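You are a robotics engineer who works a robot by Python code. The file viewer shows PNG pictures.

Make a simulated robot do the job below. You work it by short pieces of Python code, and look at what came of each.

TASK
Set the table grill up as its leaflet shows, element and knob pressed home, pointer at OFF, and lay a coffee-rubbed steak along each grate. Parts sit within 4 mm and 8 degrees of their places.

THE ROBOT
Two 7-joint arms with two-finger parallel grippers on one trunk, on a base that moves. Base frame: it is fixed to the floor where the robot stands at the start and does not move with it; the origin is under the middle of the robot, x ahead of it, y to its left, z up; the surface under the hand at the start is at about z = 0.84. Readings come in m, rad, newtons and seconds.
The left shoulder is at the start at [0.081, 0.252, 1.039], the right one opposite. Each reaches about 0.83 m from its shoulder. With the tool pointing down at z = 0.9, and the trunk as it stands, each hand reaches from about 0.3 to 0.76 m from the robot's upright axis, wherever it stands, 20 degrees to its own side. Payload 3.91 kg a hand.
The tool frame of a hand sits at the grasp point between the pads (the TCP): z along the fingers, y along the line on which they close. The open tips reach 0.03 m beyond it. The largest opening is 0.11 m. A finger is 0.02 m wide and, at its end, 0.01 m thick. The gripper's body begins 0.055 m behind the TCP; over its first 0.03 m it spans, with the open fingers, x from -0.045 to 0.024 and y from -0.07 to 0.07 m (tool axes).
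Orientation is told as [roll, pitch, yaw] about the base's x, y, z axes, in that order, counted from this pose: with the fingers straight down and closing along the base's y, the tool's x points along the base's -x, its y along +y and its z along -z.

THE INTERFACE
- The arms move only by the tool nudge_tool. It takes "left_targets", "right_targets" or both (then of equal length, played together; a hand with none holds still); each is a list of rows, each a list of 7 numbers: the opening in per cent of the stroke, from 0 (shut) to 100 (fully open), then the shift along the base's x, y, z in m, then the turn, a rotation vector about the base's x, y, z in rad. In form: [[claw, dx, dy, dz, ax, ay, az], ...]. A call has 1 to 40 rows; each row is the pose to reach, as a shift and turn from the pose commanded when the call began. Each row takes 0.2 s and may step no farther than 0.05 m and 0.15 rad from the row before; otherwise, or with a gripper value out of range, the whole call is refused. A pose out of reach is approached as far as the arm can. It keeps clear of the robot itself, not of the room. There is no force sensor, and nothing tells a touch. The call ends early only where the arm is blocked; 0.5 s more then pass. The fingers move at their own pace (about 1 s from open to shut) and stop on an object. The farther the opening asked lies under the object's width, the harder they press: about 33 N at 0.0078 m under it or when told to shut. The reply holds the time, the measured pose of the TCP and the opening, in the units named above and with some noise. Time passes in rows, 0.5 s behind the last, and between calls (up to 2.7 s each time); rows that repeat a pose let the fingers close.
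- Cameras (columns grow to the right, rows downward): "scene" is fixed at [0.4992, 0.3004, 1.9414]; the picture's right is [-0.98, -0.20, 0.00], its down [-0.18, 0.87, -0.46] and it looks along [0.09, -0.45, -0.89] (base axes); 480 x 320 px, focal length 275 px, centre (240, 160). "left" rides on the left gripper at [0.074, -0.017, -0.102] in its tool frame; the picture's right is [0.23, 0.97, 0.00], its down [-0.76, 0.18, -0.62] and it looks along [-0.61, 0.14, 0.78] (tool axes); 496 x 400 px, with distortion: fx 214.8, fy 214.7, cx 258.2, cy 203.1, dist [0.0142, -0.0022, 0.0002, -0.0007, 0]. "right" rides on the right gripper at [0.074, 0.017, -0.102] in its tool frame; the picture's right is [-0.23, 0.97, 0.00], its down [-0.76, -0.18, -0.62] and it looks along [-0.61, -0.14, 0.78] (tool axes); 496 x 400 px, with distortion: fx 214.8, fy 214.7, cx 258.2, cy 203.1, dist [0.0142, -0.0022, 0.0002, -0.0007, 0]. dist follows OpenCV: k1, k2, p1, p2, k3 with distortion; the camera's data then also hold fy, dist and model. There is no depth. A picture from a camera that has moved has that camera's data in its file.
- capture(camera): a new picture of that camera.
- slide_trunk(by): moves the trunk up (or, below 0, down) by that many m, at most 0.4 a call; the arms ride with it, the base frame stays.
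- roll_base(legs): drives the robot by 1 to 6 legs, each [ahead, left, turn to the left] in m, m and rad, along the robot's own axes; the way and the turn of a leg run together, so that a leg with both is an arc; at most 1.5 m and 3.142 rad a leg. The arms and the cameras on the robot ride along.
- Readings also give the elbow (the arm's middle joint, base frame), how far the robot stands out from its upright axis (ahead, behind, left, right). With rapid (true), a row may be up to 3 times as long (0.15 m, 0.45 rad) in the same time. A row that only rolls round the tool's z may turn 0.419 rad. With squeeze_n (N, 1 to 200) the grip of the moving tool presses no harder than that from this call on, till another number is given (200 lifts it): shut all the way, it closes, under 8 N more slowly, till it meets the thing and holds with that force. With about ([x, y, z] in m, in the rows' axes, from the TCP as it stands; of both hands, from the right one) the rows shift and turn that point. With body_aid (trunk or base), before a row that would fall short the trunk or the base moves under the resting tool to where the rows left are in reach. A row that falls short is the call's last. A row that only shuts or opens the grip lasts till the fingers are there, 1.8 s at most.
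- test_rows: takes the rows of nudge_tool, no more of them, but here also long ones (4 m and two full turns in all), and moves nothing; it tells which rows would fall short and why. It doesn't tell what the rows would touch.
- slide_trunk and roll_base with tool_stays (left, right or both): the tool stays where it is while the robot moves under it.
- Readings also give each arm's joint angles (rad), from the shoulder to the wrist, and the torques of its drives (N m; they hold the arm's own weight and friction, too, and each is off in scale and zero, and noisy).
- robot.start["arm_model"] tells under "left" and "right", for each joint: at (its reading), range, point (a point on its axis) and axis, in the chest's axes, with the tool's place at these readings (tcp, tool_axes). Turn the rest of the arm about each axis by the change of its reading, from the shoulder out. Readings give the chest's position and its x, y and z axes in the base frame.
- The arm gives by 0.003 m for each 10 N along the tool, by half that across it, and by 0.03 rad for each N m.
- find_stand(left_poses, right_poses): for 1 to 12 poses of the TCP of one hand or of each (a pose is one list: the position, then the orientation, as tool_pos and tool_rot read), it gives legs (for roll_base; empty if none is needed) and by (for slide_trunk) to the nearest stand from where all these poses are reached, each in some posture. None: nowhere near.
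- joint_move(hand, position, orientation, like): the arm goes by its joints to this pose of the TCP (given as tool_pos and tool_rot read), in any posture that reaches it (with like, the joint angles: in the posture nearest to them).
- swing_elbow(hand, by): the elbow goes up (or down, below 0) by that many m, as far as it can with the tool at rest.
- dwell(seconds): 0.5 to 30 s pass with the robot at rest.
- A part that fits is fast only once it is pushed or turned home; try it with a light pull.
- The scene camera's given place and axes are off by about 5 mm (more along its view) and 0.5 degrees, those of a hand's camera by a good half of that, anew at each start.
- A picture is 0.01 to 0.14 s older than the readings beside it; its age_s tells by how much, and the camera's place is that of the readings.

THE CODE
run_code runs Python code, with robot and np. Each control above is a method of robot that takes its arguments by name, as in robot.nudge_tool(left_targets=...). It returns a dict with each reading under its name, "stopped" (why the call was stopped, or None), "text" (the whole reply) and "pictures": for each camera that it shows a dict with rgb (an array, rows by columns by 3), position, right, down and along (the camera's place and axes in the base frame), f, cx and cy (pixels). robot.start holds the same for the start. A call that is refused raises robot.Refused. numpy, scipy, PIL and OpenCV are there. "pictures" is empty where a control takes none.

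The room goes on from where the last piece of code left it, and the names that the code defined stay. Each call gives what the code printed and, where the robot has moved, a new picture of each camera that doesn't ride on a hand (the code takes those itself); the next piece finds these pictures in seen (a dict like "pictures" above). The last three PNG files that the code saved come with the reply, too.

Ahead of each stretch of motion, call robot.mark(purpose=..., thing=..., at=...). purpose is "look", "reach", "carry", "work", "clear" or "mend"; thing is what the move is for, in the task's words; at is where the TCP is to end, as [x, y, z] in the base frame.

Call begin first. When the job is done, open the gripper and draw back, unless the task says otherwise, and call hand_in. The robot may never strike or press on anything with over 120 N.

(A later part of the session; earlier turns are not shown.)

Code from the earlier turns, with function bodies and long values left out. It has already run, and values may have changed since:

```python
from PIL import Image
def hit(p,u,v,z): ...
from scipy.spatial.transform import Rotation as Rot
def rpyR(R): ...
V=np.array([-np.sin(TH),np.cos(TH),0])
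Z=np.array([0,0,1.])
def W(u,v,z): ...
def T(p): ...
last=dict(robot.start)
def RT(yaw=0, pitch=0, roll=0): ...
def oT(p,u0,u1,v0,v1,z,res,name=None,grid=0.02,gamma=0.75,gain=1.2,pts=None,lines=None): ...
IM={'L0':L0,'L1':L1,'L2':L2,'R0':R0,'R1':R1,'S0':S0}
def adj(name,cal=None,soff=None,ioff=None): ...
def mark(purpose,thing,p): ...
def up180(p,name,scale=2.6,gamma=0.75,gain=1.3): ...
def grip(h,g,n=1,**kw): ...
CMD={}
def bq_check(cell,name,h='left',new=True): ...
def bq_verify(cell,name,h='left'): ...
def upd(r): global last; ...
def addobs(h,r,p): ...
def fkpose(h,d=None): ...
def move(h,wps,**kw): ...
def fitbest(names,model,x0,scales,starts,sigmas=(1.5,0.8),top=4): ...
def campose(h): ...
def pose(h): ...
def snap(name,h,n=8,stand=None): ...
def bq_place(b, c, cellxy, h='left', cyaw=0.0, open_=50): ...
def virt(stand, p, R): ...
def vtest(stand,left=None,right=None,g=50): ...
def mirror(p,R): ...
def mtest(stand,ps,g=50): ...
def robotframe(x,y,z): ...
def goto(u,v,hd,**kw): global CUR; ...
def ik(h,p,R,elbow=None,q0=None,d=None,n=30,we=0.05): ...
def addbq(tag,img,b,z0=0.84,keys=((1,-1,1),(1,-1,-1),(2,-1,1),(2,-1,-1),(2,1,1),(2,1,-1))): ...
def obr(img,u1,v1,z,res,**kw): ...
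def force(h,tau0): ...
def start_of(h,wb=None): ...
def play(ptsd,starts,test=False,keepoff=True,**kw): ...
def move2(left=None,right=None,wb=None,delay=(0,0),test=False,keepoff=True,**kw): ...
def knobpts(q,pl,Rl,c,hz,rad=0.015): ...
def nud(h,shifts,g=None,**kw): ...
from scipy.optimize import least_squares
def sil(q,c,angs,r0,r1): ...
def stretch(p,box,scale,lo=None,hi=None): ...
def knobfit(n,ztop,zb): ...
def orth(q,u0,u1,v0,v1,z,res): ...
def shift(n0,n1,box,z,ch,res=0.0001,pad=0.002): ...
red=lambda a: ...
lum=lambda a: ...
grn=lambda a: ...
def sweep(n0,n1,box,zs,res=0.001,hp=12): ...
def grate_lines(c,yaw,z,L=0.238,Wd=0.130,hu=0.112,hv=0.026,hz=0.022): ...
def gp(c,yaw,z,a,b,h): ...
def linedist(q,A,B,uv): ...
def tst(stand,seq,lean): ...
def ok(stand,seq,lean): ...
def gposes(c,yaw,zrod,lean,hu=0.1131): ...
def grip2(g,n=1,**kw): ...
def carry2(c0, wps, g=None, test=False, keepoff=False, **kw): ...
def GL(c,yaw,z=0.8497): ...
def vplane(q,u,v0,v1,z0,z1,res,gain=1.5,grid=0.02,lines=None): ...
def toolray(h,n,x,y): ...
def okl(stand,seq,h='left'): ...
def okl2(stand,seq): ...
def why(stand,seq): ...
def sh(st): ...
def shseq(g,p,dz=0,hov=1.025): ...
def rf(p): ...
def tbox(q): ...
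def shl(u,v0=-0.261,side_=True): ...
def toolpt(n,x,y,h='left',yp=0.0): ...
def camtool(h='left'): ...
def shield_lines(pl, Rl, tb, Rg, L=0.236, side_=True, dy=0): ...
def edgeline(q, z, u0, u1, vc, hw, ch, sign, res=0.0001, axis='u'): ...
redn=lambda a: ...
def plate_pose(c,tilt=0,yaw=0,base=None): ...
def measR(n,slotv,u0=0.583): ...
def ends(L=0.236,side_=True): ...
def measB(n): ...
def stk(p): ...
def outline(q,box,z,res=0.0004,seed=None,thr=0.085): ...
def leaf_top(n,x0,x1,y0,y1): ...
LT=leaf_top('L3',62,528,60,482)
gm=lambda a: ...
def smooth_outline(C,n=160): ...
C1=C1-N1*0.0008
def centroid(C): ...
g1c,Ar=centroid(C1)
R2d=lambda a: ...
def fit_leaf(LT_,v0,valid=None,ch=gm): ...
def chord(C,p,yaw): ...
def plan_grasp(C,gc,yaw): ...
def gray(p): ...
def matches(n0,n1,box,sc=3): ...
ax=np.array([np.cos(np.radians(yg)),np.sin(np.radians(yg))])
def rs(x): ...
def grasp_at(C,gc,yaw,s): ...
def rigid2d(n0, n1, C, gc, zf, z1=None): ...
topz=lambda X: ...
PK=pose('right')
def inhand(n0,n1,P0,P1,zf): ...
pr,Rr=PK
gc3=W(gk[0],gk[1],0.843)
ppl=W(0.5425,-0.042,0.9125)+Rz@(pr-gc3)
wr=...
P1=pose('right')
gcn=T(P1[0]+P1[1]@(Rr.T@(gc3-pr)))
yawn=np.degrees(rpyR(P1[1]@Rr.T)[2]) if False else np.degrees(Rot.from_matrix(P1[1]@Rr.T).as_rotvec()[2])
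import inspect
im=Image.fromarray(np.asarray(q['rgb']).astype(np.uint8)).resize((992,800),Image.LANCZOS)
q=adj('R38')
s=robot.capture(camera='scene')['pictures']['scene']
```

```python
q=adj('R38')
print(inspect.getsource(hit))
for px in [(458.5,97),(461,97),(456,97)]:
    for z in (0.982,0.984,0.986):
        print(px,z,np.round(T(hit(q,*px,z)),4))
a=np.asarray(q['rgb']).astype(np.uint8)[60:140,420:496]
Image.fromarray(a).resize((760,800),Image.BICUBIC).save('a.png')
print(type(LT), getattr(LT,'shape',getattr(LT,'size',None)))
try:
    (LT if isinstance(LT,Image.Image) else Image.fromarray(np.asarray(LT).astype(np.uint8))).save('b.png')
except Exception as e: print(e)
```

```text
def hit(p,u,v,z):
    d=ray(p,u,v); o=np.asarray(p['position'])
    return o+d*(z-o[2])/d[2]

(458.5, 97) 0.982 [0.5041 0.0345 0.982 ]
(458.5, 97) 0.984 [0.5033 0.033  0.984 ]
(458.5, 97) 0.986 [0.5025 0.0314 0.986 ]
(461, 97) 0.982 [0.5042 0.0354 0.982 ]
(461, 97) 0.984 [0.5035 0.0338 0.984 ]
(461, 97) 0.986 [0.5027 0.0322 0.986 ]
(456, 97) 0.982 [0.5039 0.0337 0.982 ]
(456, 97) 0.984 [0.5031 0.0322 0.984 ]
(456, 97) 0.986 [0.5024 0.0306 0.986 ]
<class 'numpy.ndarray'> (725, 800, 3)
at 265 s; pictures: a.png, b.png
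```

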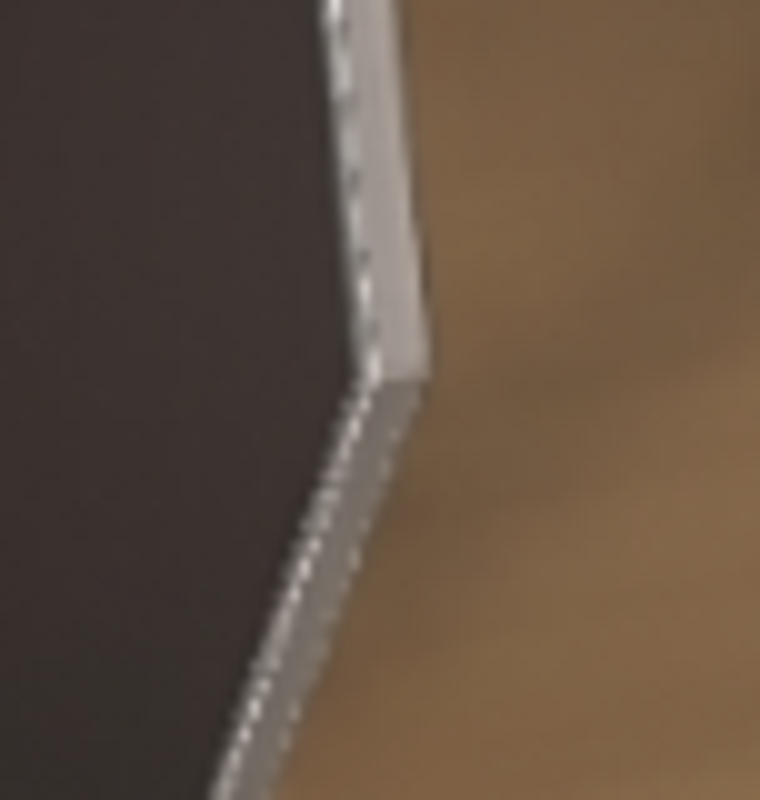

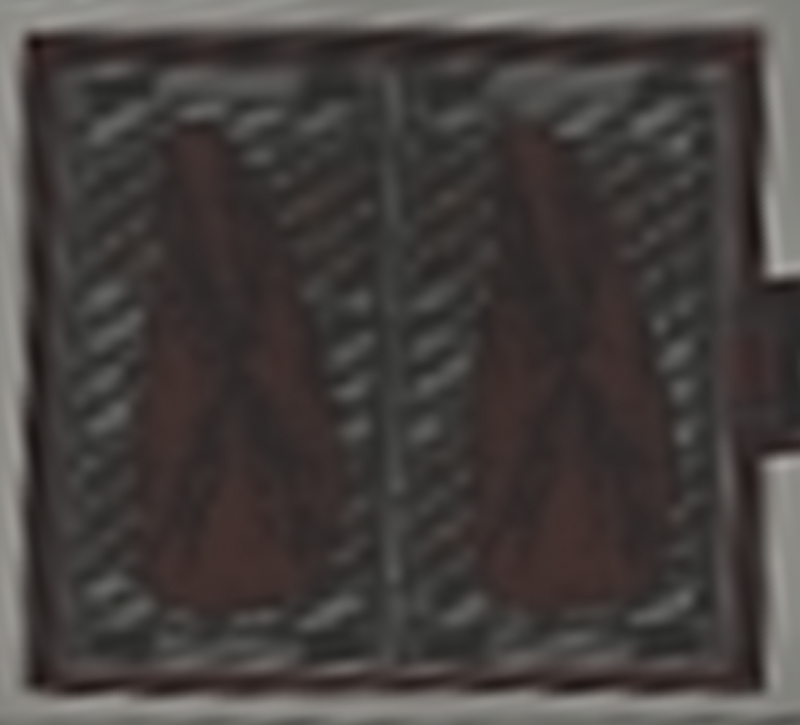

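```python
tauR=np.array(last['right_joint torques'])
print(np.round(T(CMD['right'][0]),4))
mark('carry','steak on the left grate',ppl)
r=nud('right',[(-0.0004,0.0006,-0.007),(-0.0005,0.0007,-0.0115),(-0.0005,0.0007,-0.0122)])
print(force('right',tauR), np.round(T(pose('right')[0]),4))
q=snap('R39','right')
Image.fromarray(np.asarray(q['rgb']).astype(np.uint8)).resize((992,800),Image.LANCZOS).save('a.png')
```

```text
[ 0.5483 -0.0444  0.9593]
right t 265.9 T [ 0.5465 -0.0441  0.9465] cmd [ 0.5478 -0.0437  0.9471] w 0.0794 stopped None
(array([ 0.3, -0.8,  0.7]), array([0.14, 0.11, 0.06])) [ 0.5465 -0.0441  0.9465]
at 266 s; pictures: scene, a.png
```

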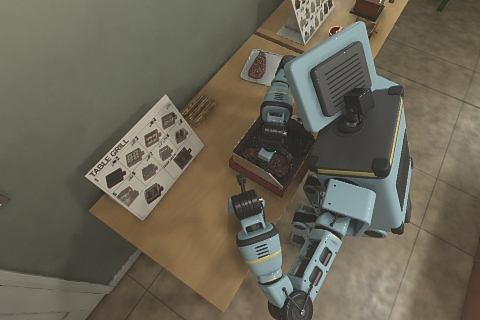

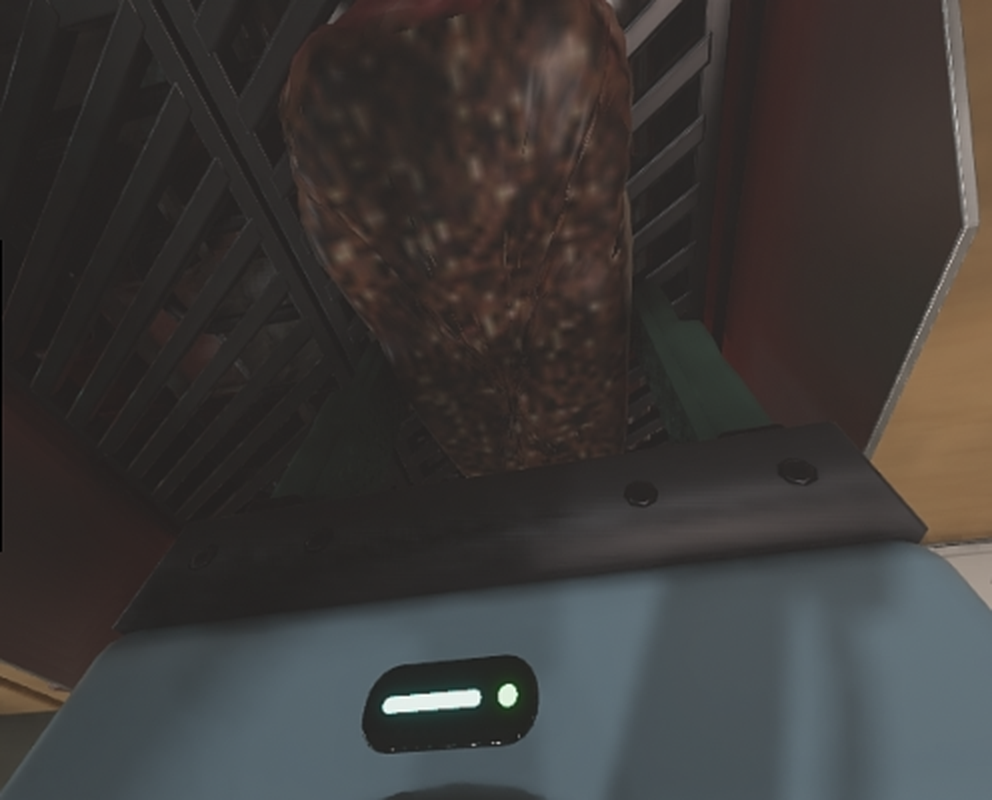

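```python
r=nud('right',[(0.0005,0.0,-0.0016)])
print(force('right',tauR), np.round(T(pose('right')[0]),4))
q=snap('R40','right')
Image.fromarray(np.asarray(q['rgb']).astype(np.uint8)).resize((992,800),Image.LANCZOS).save('a.png')
A_,B_=matches('R38','R40',(150,10,310,230)); d=np.array(B_)-np.array(A_); print(len(d),np.median(d,0))
```

```text
right t 266.4 T [ 0.547  -0.0441  0.9452] cmd [ 0.5483 -0.0437  0.9455] w 0.0794 stopped None
(array([-0.1, -2.1, -0.8]), array([0.42, 0.05, 0.04])) [ 0.547  -0.0441  0.9452]
634 [-0.00675456 -0.0390269 ]
at 266 s; pictures: scene, a.png
```

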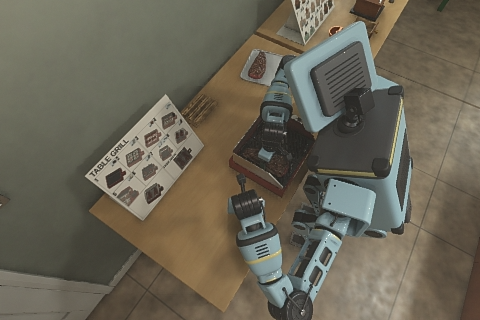

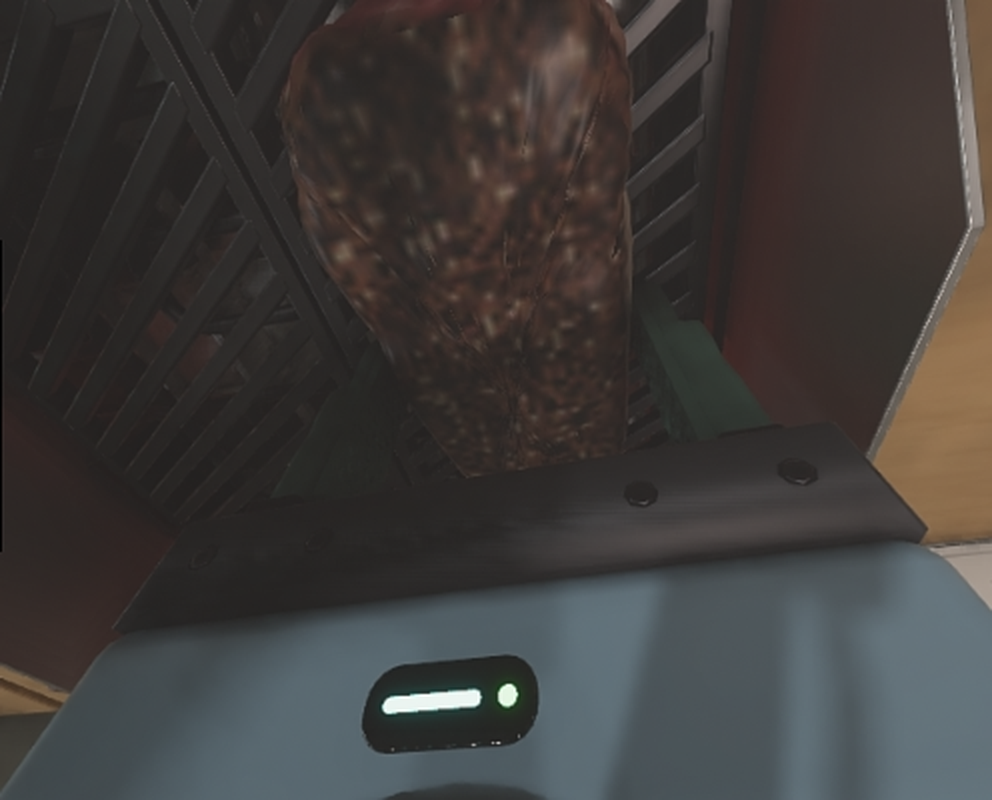

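```python
r=nud('right',[(0.0003,0.0,-0.0012)])
print(force('right',tauR), np.round(T(pose('right')[0]),4))
q=snap('R41','right'); P41=pose('right')
A_,B_=matches('R38','R41',(150,10,310,230)); d=np.array(B_)-np.array(A_); print(len(d),np.median(d,0))
mark('clear','steak on the left grate',W(0.548,-0.044,1.04))
r=grip('right',83)
q=snap('R42','right'); P42=pose('right'); print(np.round(T(P42[0]),4))
A_,B_=matches('R41','R42',(150,10,310,230)); d=np.array(B_)-np.array(A_); print(len(d),np.median(d,0))
Image.fromarray(np.asarray(q['rgb']).astype(np.uint8)).resize((992,800),Image.LANCZOS).save('a.png')
```

```text
right t 266.7 T [ 0.5471 -0.0442  0.9452] cmd [ 0.5486 -0.0437  0.9443] w 0.0794 stopped None
(array([ 0.3, -1.7, -5.3]), array([ 0.67, -0.08,  0.05])) [ 0.5471 -0.0442  0.9452]
604 [-0.00472005 -0.03464762]
right grip 83 w 0.091 t 267.3 None
[ 0.5469 -0.0436  0.9445]
475 [-0.39996338  1.22067261]
at 267 s; pictures: scene, a.png
```

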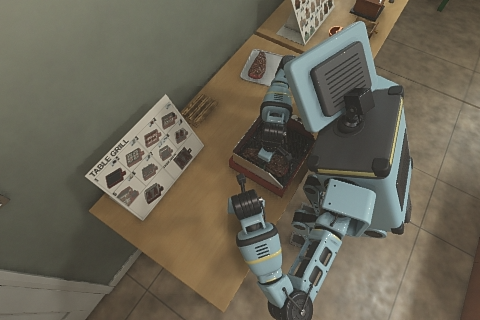

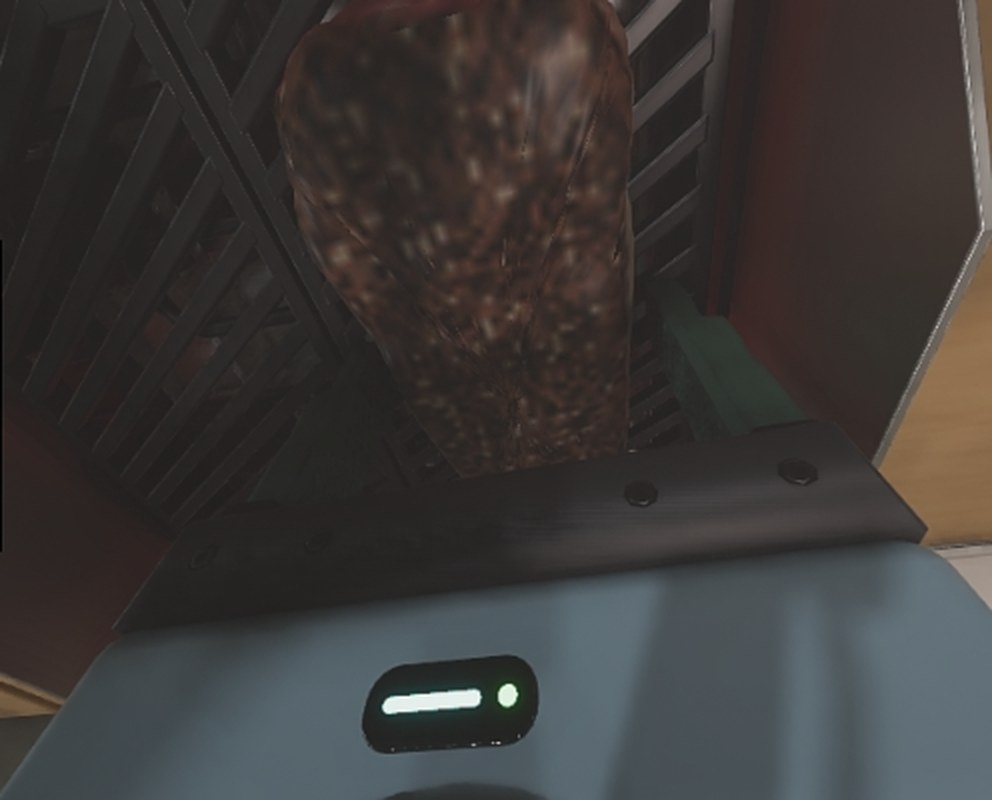

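```python
p0,R0=CMD['right']
r=move('right',[(p0+Z*0.035,R0,83),(p0+Z*0.10-V*0.012,R0,83)])
q=snap('R43','right'); print(np.round(T(pose('right')[0]),4))
Image.fromarray(np.asarray(q['rgb']).astype(np.uint8)).resize((992,800),Image.LANCZOS).save('a.png')
q=adj('R43')
oT(q,0.38,0.72,-0.30,0.08,0.9125,0.0004,'b.png',gain=1.6)
```

```text
right 4 rows t 268.6 T [ 0.5485 -0.058   1.0468] err mm [-0.1 -2.3  2.5] off [-1.2 -2.   2.5] roterr [ 0.02 -0.23 -0.06] w 0.091 elbowT [ 0.628 -0.351  1.181] 
   q [2.471, 0.002, -1.374, 1.691, -1.206, 1.716, -1.248] tau [15.14, 2.11, 7.13, -2.24, 0.14, 0.09, -0.05]
   fk-cmd [-0.5 -3.1  3. ] read-cmd [-1.1 -1.5  2.5]
[ 0.5485 -0.058   1.0468]
at 269 s; pictures: scene, a.png, b.png
```

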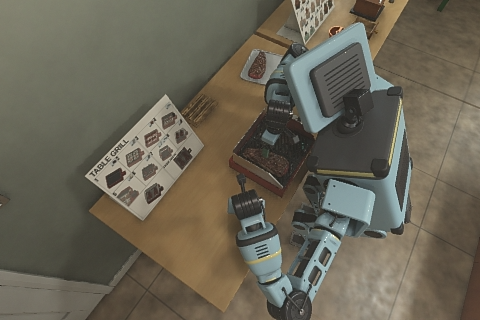

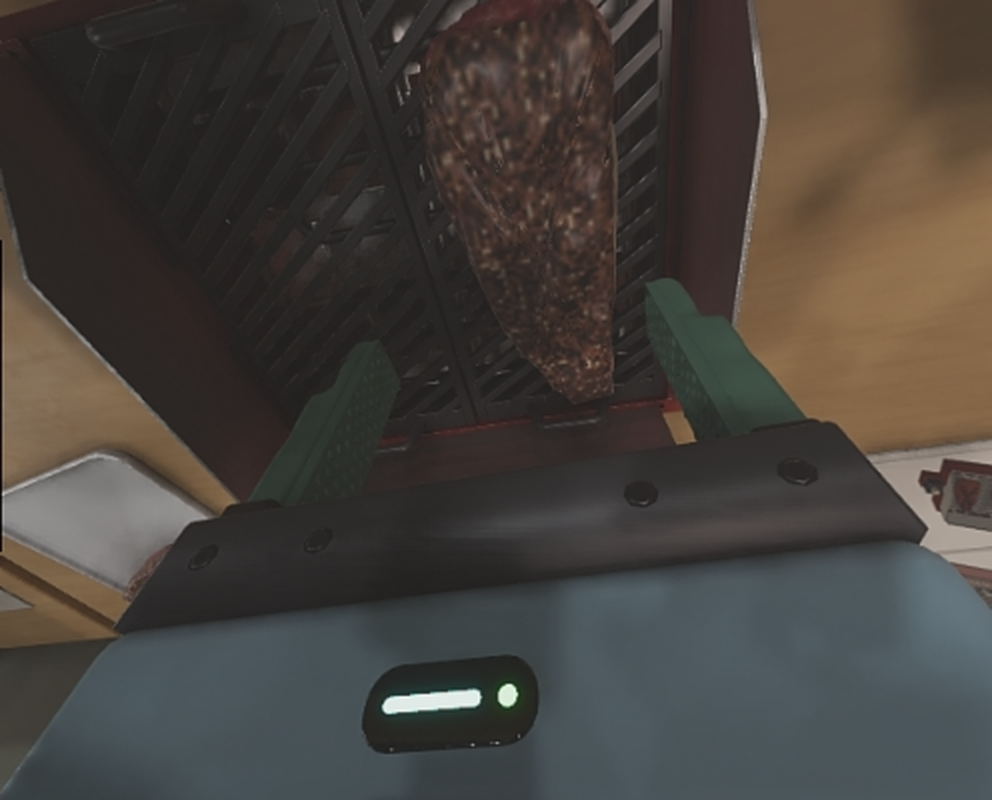

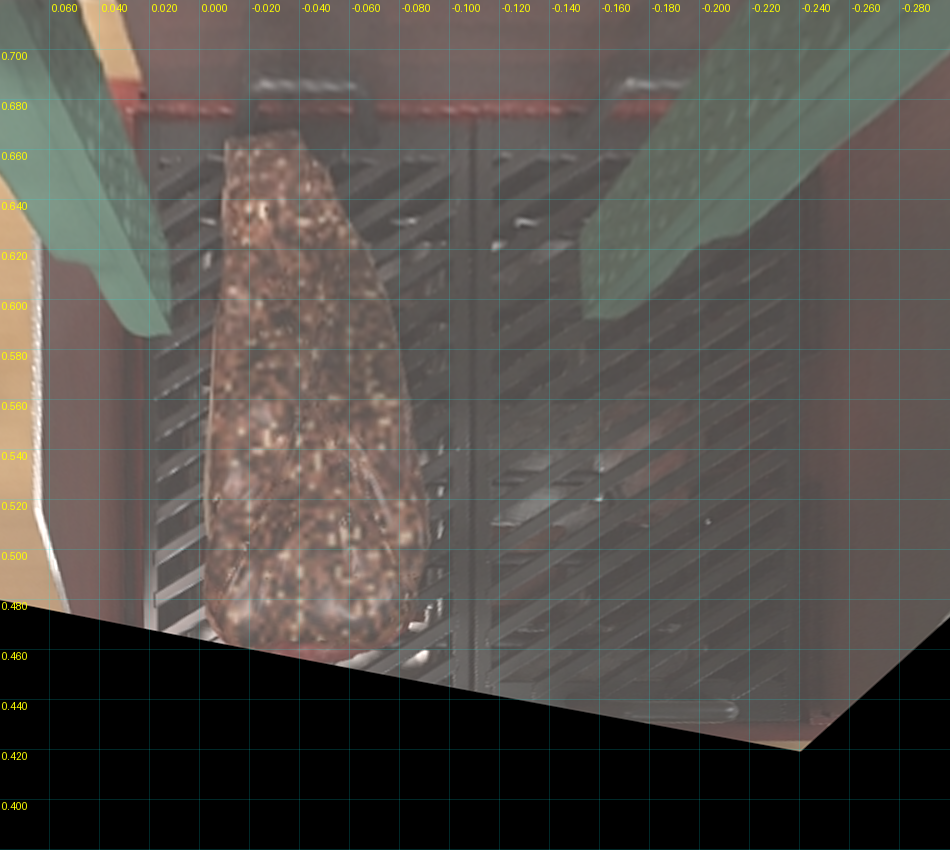

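```python
q=adj('R43')
Ct=(C1-g1c)@R2d(77.67).T+np.array([0.5425,-0.0425])
print('target outline box',Ct.min(0),Ct.max(0),(Ct.min(0)+Ct.max(0))/2)
oT(q,0.42,0.70,-0.14,0.05,0.934,0.0003,'b.png',gain=1.6,lines=[list(Ct)+[Ct[0]]])
ph=W(0.894,-0.546,0.985); Rh=RT(-76,-7)
p0,R0=CMD['right']
wps=[(W(0.66,-0.27,1.055),RT(-30,-3),90),(W(0.84,-0.48,1.02),RT(-68,-6),96),(ph,Rh,96)]
move('right',wps,test=True)
s=seen['scene']
oT(s,0.70,1.0,-0.72,-0.40,0.865,0.0005,'a.png',lines=[list(C1-g1c+np.array([0.894,-0.546]))])
```

```text
target outline box [ 0.45651944 -0.08688978] [ 0.6499254  -0.00552188] [ 0.55322242 -0.04620583]
16 rows: every row is in reach
at 269 s; pictures: scene, b.png, a.png
```

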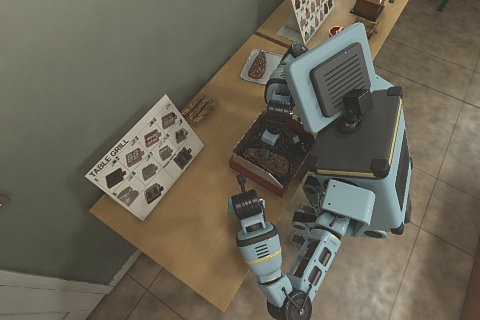

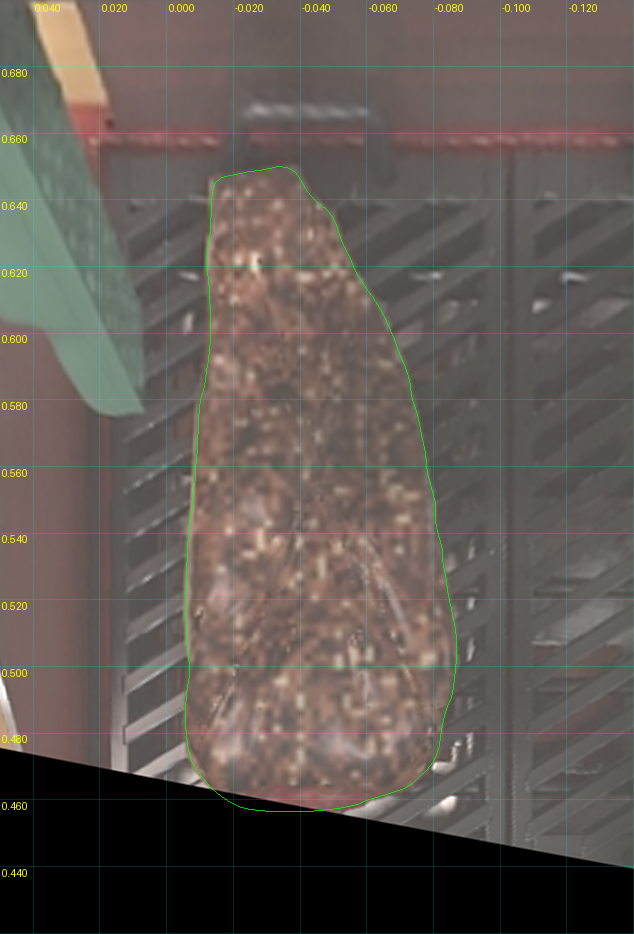

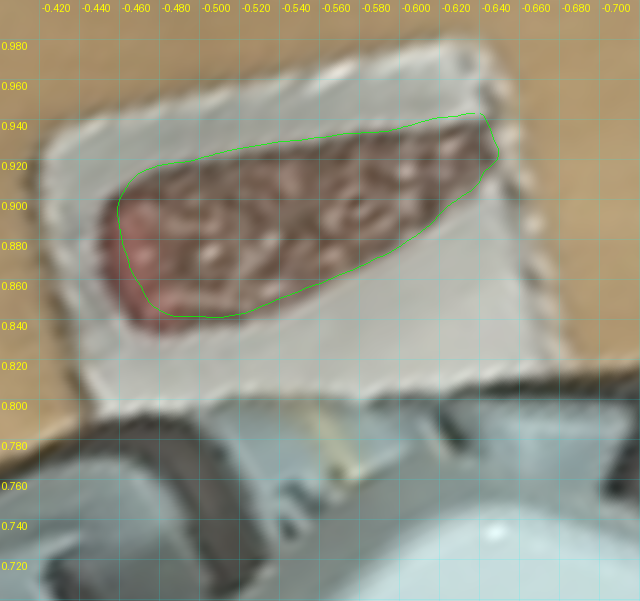

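```python
mark('reach','second steak',W(0.894,-0.546,0.877))
r=move('right',wps)
q=snap('R44','right'); P44=pose('right'); print(np.round(T(P44[0]),4))
Image.fromarray(np.asarray(q['rgb']).astype(np.uint8)).resize((992,800),Image.LANCZOS).save('a.png')
q=adj('R44')
box=(0.80,0.98,-0.68,-0.42)
C2=outline(q,box,0.865,seed=(0.894,-0.546)); C2,N2=smooth_outline(C2); C2=C2-0.0008*N2
g2,A2=centroid(C2); print(g2,A2,centroid(C1))
oT(q,*box,0.865,0.0003,'b.png',lines=[list(C2)+[C2[0]]],pts=[g2])
```

```text
right 16 rows t 272.3 T [ 0.8943 -0.5443  0.9852] err mm [0.3 1.7 0.2] off [-0.7  1.1  1.2] roterr [-0.06 -0.21  0.08] w 0.1051 elbowT [ 0.602 -0.622  1.109] 
   q [2.262, 0.853, -1.48, 0.948, -1.487, 1.775, -1.517] tau [19.02, -1.33, 5.81, 0.95, 0.09, -0.08, 0.06]
   fk-cmd [-0.7  1.4  1.4] read-cmd [-1.4  0.4  0.9]
[ 0.8943 -0.5443  0.9852]
[ 0.89302089 -0.54731568] 0.012038216275899433 (array([ 0.78610448, -0.57160667]), np.float64(0.012122552850227675))
at 272 s; pictures: scene, a.png, b.png
```

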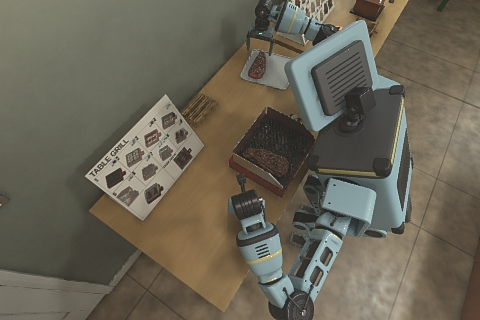

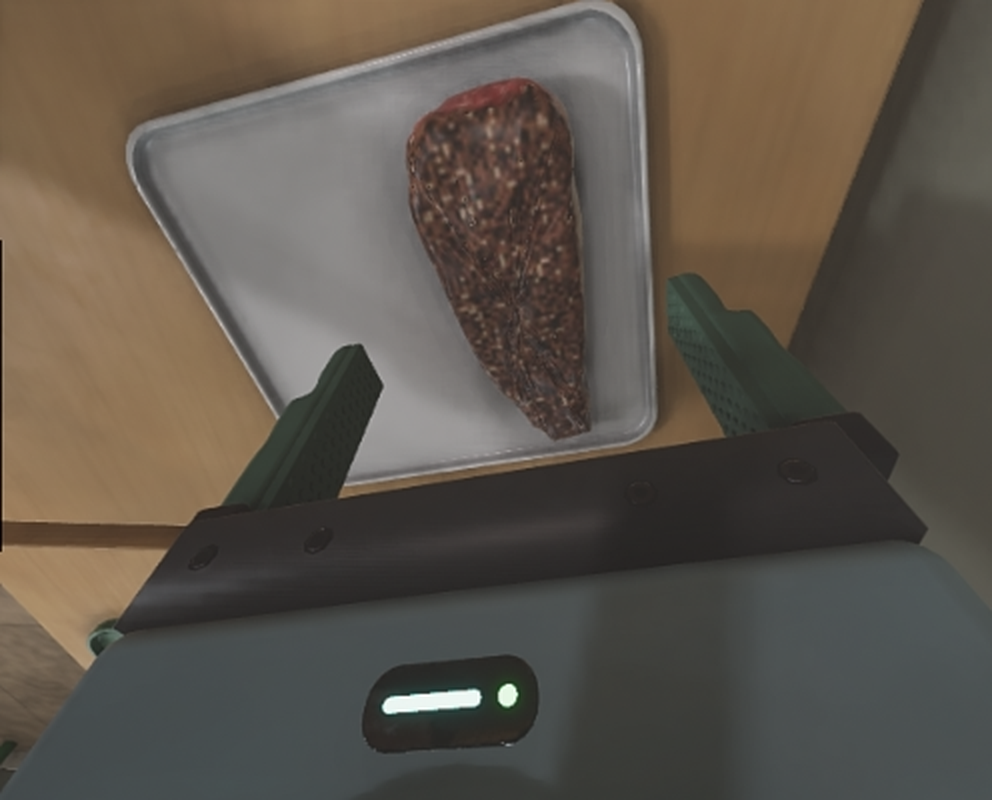

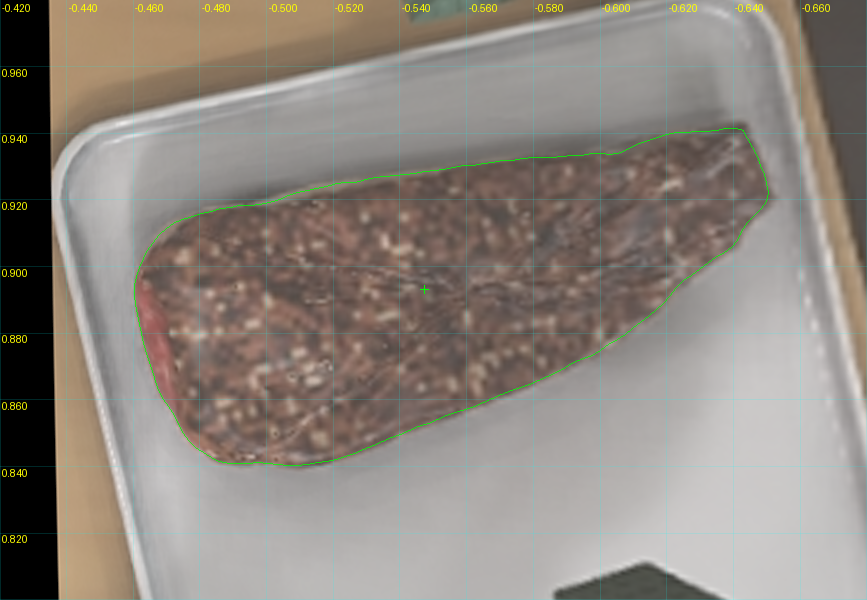

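```python
from scipy.spatial import cKDTree
dense=lambda C:np.concatenate([C+(np.roll(C,-1,0)-C)*t for t in np.linspace(0,1,10,endpoint=False)])
tr=cKDTree(dense(C2))
f=least_squares(lambda x:tr.query((C1-g1c)@R2d(x[2]).T+g2+x[:2])[0]*1000,[0,0,0.],x_scale=[0.001,0.001,1],diff_step=None,loss='soft_l1')
print(f.x,np.sqrt(np.mean(f.fun**2)))
dyaw2=f.x[2]; g2c=g2+f.x[:2]
pg,Rg=grasp_at(C2,g2c,-75,-0.004)
print(np.round(T(pg),4))
yaw=np.degrees(np.arctan2(*(T(-Rg[:,0])[[1,0]])))
print('yaw',yaw,'tcp-centroid in hand frame',R2d(-yaw)@(T(pg)[:2]-g2c),' steak1:',R2d(-2.3)@np.array([0.548-0.5426,-0.0451+0.0431]))
print(type(PK), PK if not isinstance(PK,np.ndarray) else PK)
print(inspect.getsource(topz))
wps=[(pg+Z*0.045,Rg,88),(pg+Z*0.012,Rg,83,0.035),(pg,Rg,83)]
move('right',wps,test=True)
```

```text
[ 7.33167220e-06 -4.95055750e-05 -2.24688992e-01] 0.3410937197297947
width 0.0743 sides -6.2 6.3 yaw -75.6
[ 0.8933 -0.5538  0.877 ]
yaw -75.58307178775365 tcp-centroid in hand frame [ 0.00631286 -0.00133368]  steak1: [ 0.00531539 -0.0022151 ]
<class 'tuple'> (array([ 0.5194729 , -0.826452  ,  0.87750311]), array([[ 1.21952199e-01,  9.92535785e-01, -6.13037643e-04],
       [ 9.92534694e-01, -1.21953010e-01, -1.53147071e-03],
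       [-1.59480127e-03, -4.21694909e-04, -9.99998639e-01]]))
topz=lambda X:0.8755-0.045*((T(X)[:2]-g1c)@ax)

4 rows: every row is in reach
at 272 s; pictures: scene
```

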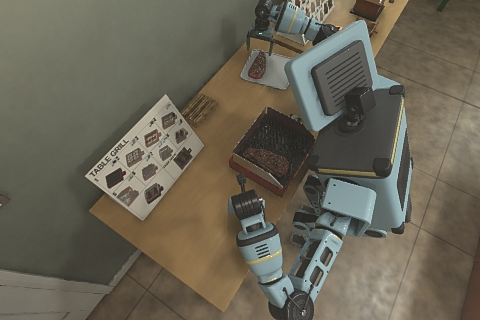

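```python
mark('reach','second steak',pg)
r=move('right',wps)
q=snap('R45','right'); P45=pose('right'); print(np.round(T(P45[0]),4), np.round(T(P45[0]-pg)*1000,1))
Image.fromarray(np.asarray(q['rgb']).astype(np.uint8)).resize((992,800),Image.LANCZOS).save('a.png')
topz2=lambda X:0.8755-0.045*((T(X)[:2]-g2c)@ax)
print(rigid2d('R44','R45',C2,g2c,topz2))
```

```text
right 4 rows t 273.5 T [ 0.8926 -0.5538  0.8757] err mm [-0.7  0.  -1.3] off [-1.5  0.4 -0.6] roterr [-0.03  0.    0.12] w 0.0912 elbowT [ 0.595 -0.634  1.066] 
   q [2.087, 0.906, -1.531, 1.086, -1.597, 1.573, -1.464] tau [18.24, 0.58, 6.59, 0.78, 0.08, -0.01, 0.04]
   fk-cmd [-1.7  0.5  0.1] read-cmd [-2.3 -0.4 -0.3]
[ 0.8926 -0.5538  0.8757] [-0.7  0.  -1.3]
(array([-0.0003,  0.0002,  0.0553]), 234, np.float64(0.45))
at 274 s; pictures: scene, a.png
```

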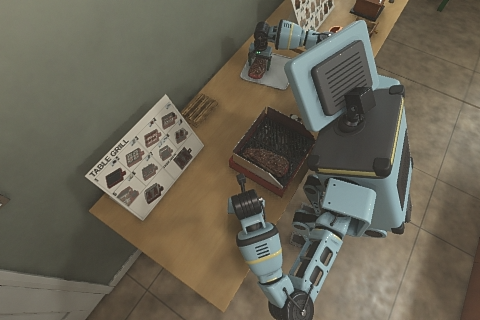

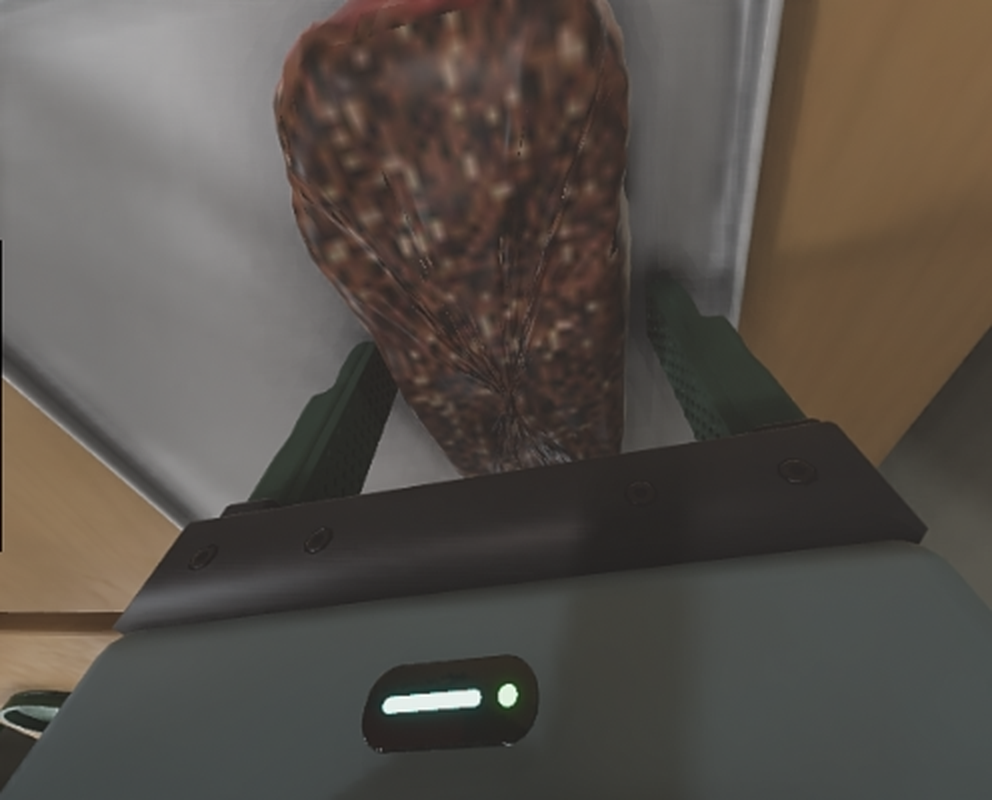

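```python
r=grip('right',0,squeeze_n=200)
q=snap('R46','right'); P46=pose('right'); print(np.round(T(P46[0]),4))
Image.fromarray(np.asarray(q['rgb']).astype(np.uint8)).resize((992,800),Image.LANCZOS).save('a.png')
m=rigid2d('R45','R46',C2,g2c,topz2); print(m)
m2=rigid2d('R44','R46',C2,g2c,topz2); print(m2)
g2n=g2c+m2[0][:2]
yaw=np.degrees(np.arctan2(*(T(-P46[1][:,0])[[1,0]])))
print('yaw',yaw,'tcp-centroid in hand frame',R2d(-yaw)@(T(P46[0])[:2]-g2n))
A_,B_=matches('R38','R46',(150,10,310,230)); d=np.array(B_)-np.array(A_); print(len(d),np.median(d,0))
```

```text
right grip 0 w 0.0791 t 274.5 None
[ 0.8931 -0.553   0.8769]
(array([ 0.0012,  0.0007, -0.0596]), 504, np.float64(0.14))
(array([ 0.0009,  0.0009, -0.0194]), 224, np.float64(0.35))
yaw -75.54370989461113 tcp-centroid in hand frame [ 0.00611991 -0.00239082]
192 [-0.33673096 -0.8756307 ]
at 275 s; pictures: scene, a.png
```

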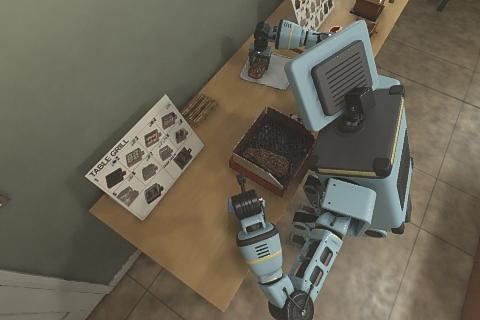

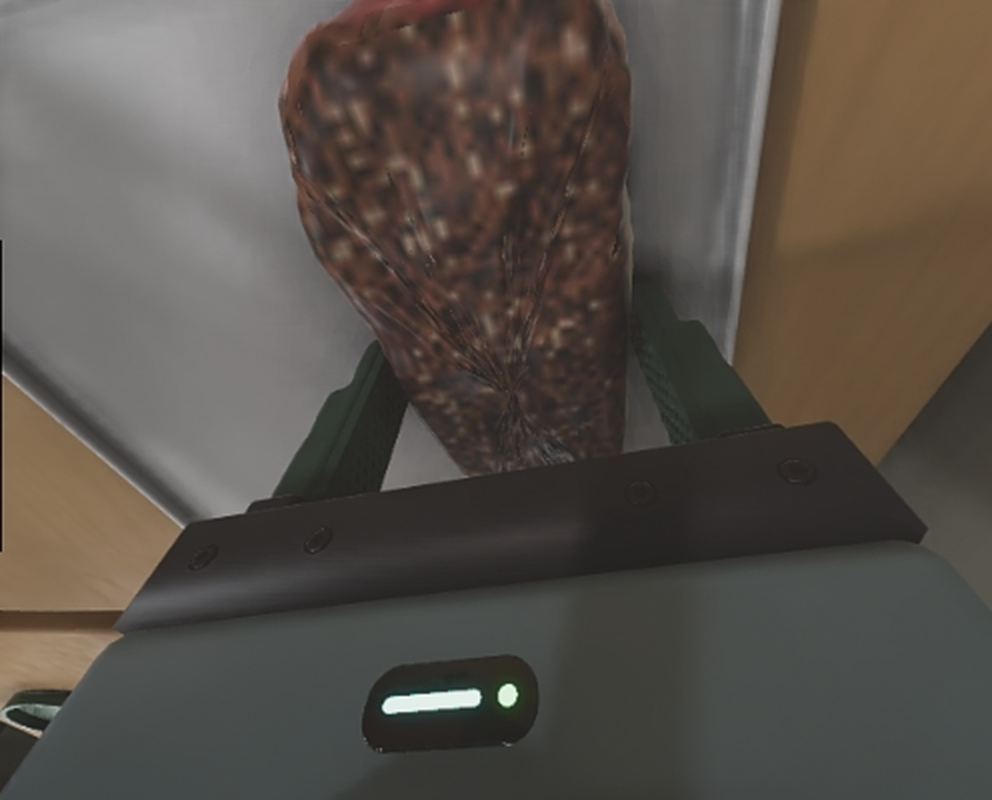

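```python
rot=77.67-dyaw2-m2[0][2]
Rpl2=RT(yaw+rot,0)
off=R2d(rot)@(T(P46[0])[:2]-g2n)
tgt=np.array([0.5420,-0.1750])
ppl2=W(tgt[0]+off[0],tgt[1]+off[1],0.945); print(rot,yaw+rot,np.round(T(ppl2),4))
mark('carry','second steak to the right grate',ppl2)
p0,R0=CMD['right']
r=move('right',[(p0+Z*0.012,R0,0,0.012),(p0+Z*0.055,R0,0,0.025)])
q=snap('R47','right'); P47=pose('right')
Image.fromarray(np.asarray(q['rgb']).astype(np.uint8)).resize((992,800),Image.LANCZOS).save('a.png')
x=inhand('R46','R47',P46,P47,topz2)
```

```text
77.91408899210128 2.370379097490158 [ 0.5482 -0.1771  0.945 ]
right 4 rows t 275.8 T [ 0.8937 -0.5528  0.9312] err mm [-0.5  1.3 -0.1] off [-1.4  1.7  0.3] roterr [-0.29 -0.    0.02] w 0.0791 elbowT [ 0.598 -0.628  1.089] 
   q [2.176, 0.894, -1.504, 1.068, -1.593, 1.682, -1.47] tau [19.67, -1.41, 7.36, 0.32, 0.02, 0.0, -0.04]
   fk-cmd [-1.6  2.1  0.7] read-cmd [-2.3  2.   1. ]
turn in hand (tool x,y,z) deg [-0.01  0.01  0.01] shift mm [-0.  0.  0.] 813 0.07
at 276 s; pictures: scene, a.png
```

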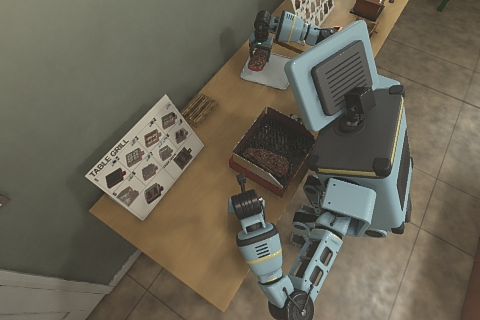

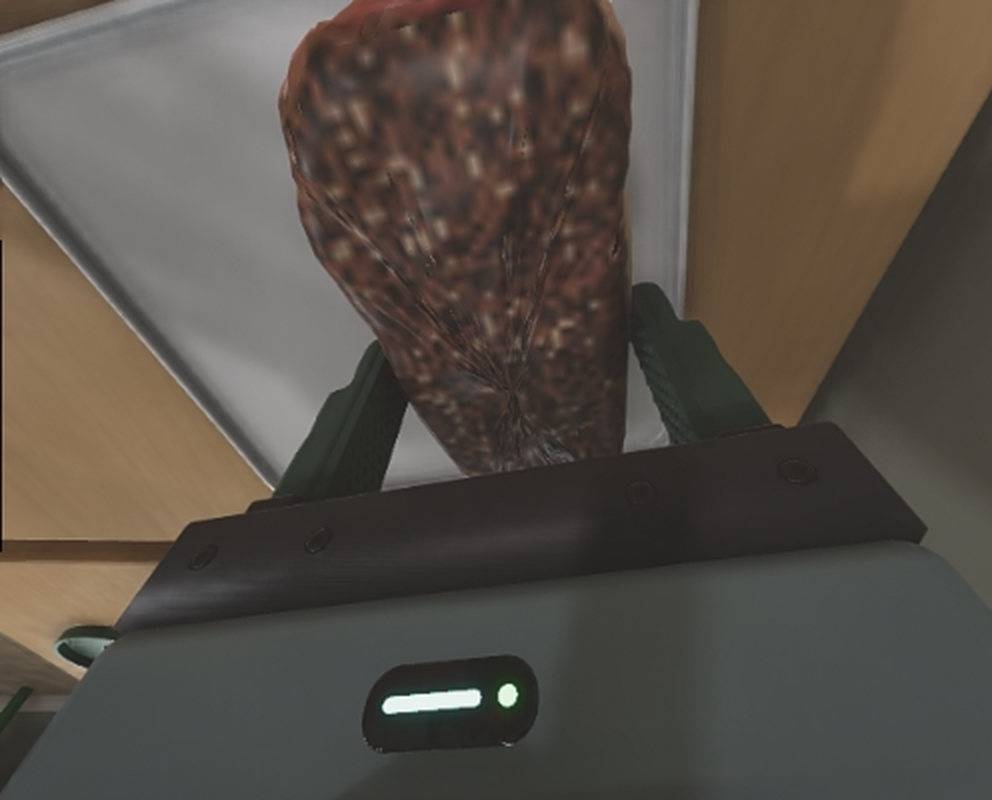

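```python
pt=T(ppl2)
wps=[(W(0.865,-0.52,0.99),RT(-70,0),0,0.038),(W(0.79,-0.435,1.04),RT(-52,0),0,0.042),(W(0.64,-0.27,1.052),RT(-16,0),0,0.045),(W(pt[0]+0.012,pt[1]-0.010,1.048),RT(1,0),0,0.04),(W(pt[0],pt[1],1.022),Rpl2,0,0.03),(W(pt[0],pt[1],0.958),Rpl2,0,0.025)]
move('right',wps,test=True)
```

```text
18 rows: every row is in reach
at 276 s; pictures: scene
```

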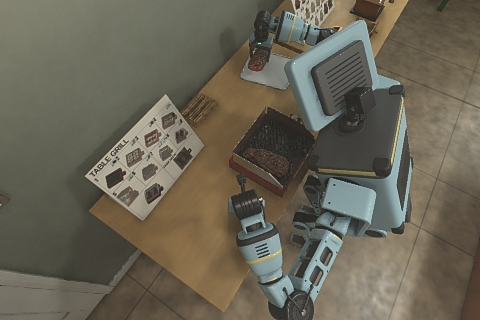

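```python
r=move('right',wps)
q=snap('R48','right'); P48=pose('right')
Image.fromarray(np.asarray(q['rgb']).astype(np.uint8)).resize((992,800),Image.LANCZOS).save('a.png')
x=inhand('R46','R48',P46,P48,topz2)
yaw8=np.degrees(np.arctan2(*(T(-P48[1][:,0])[[1,0]])))
cn=T(P48[0])[:2]-R2d(yaw8-yaw)@(T(P46[0])[:2]-g2n); print('centroid',cn,'turn',yaw8-yaw+dyaw2+m2[0][2])
q=adj('R48')
oT(q,0.42,0.70,-0.30,0.04,0.9125,0.0004,'b.png',gain=1.7)
```

```text
right 18 rows t 279.8 T [ 0.5489 -0.1772  0.9573] err mm [ 0.7 -0.1 -0.7] off [-0.4  0.6 -0.4] roterr [0.12 0.27 0.1 ] w 0.0791 elbowT [ 0.654 -0.47   1.138] 
   q [2.316, 0.367, -1.501, 2.185, -1.339, 1.574, -1.18] tau [15.92, 0.7, 7.85, -1.72, 0.13, -0.03, 0.02]
   fk-cmd [-1.   0.9 -0.5] read-cmd [-0.5  1.1 -0. ]
turn in hand (tool x,y,z) deg [ 0.08 -0.02  0.01] shift mm [-0. -0. -0.] 138 0.25
centroid [ 0.54270957 -0.17509032] turn 77.77509684774684
at 280 s; pictures: scene, a.png, b.png
```

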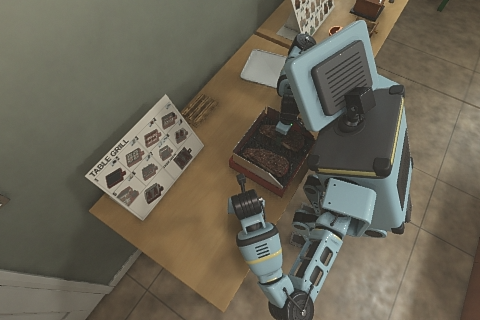

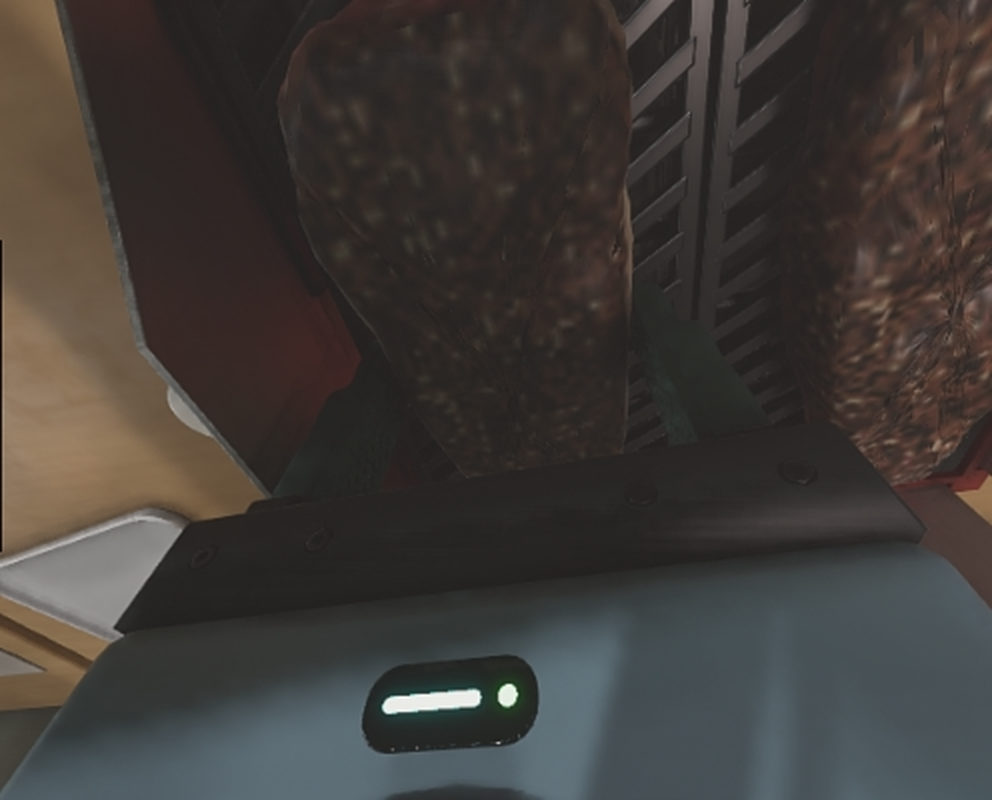

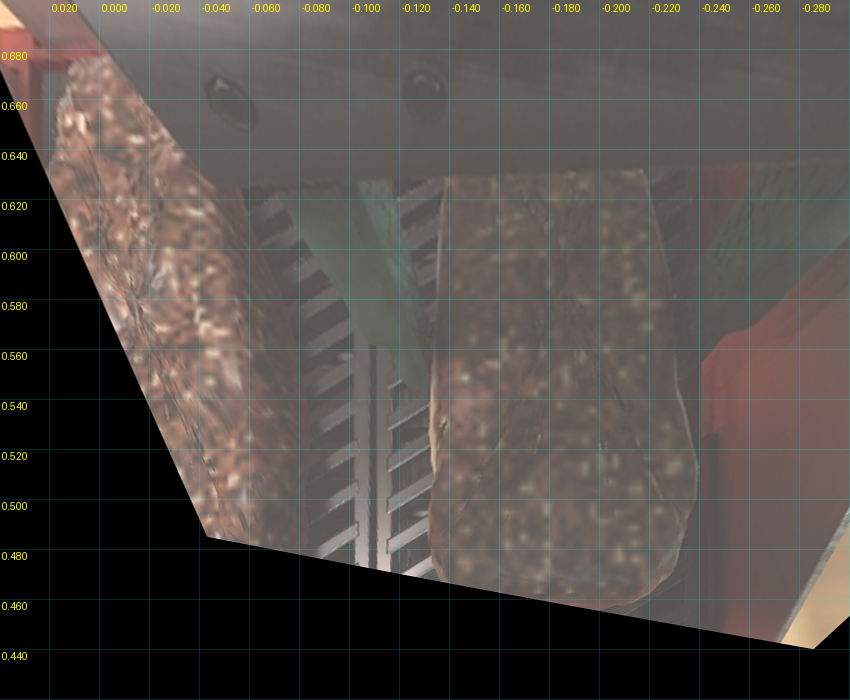

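```python
tauR=np.array(last['right_joint torques'])
r=nud('right',[(-0.0002,-0.0003,-0.007),(-0.0002,-0.0004,-0.0118),(-0.0002,-0.0004,-0.0132)])
print(force('right',tauR), np.round(T(pose('right')[0]),4))
q=snap('R49','right'); P49=pose('right')
x=inhand('R48','R49',P48,P49,lambda X:0.874) if False else None
A_,B_=matches('R48','R49',(150,10,310,230)); d=np.array(B_)-np.array(A_); print(len(d),np.median(d,0))
Image.fromarray(np.asarray(q['rgb']).astype(np.uint8)).resize((992,800),Image.LANCZOS).save('a.png')
```

```text
right t 280.6 T [ 0.5485 -0.1784  0.9459] cmd [ 0.5491 -0.1782  0.9444] w 0.0791 stopped None
(array([ 0.2,  1.5, -4.9]), array([-0.18, -0.13,  0.1 ])) [ 0.5485 -0.1784  0.9459]
403 [-0.0051473  -0.12123617]
at 281 s; pictures: scene, a.png
```

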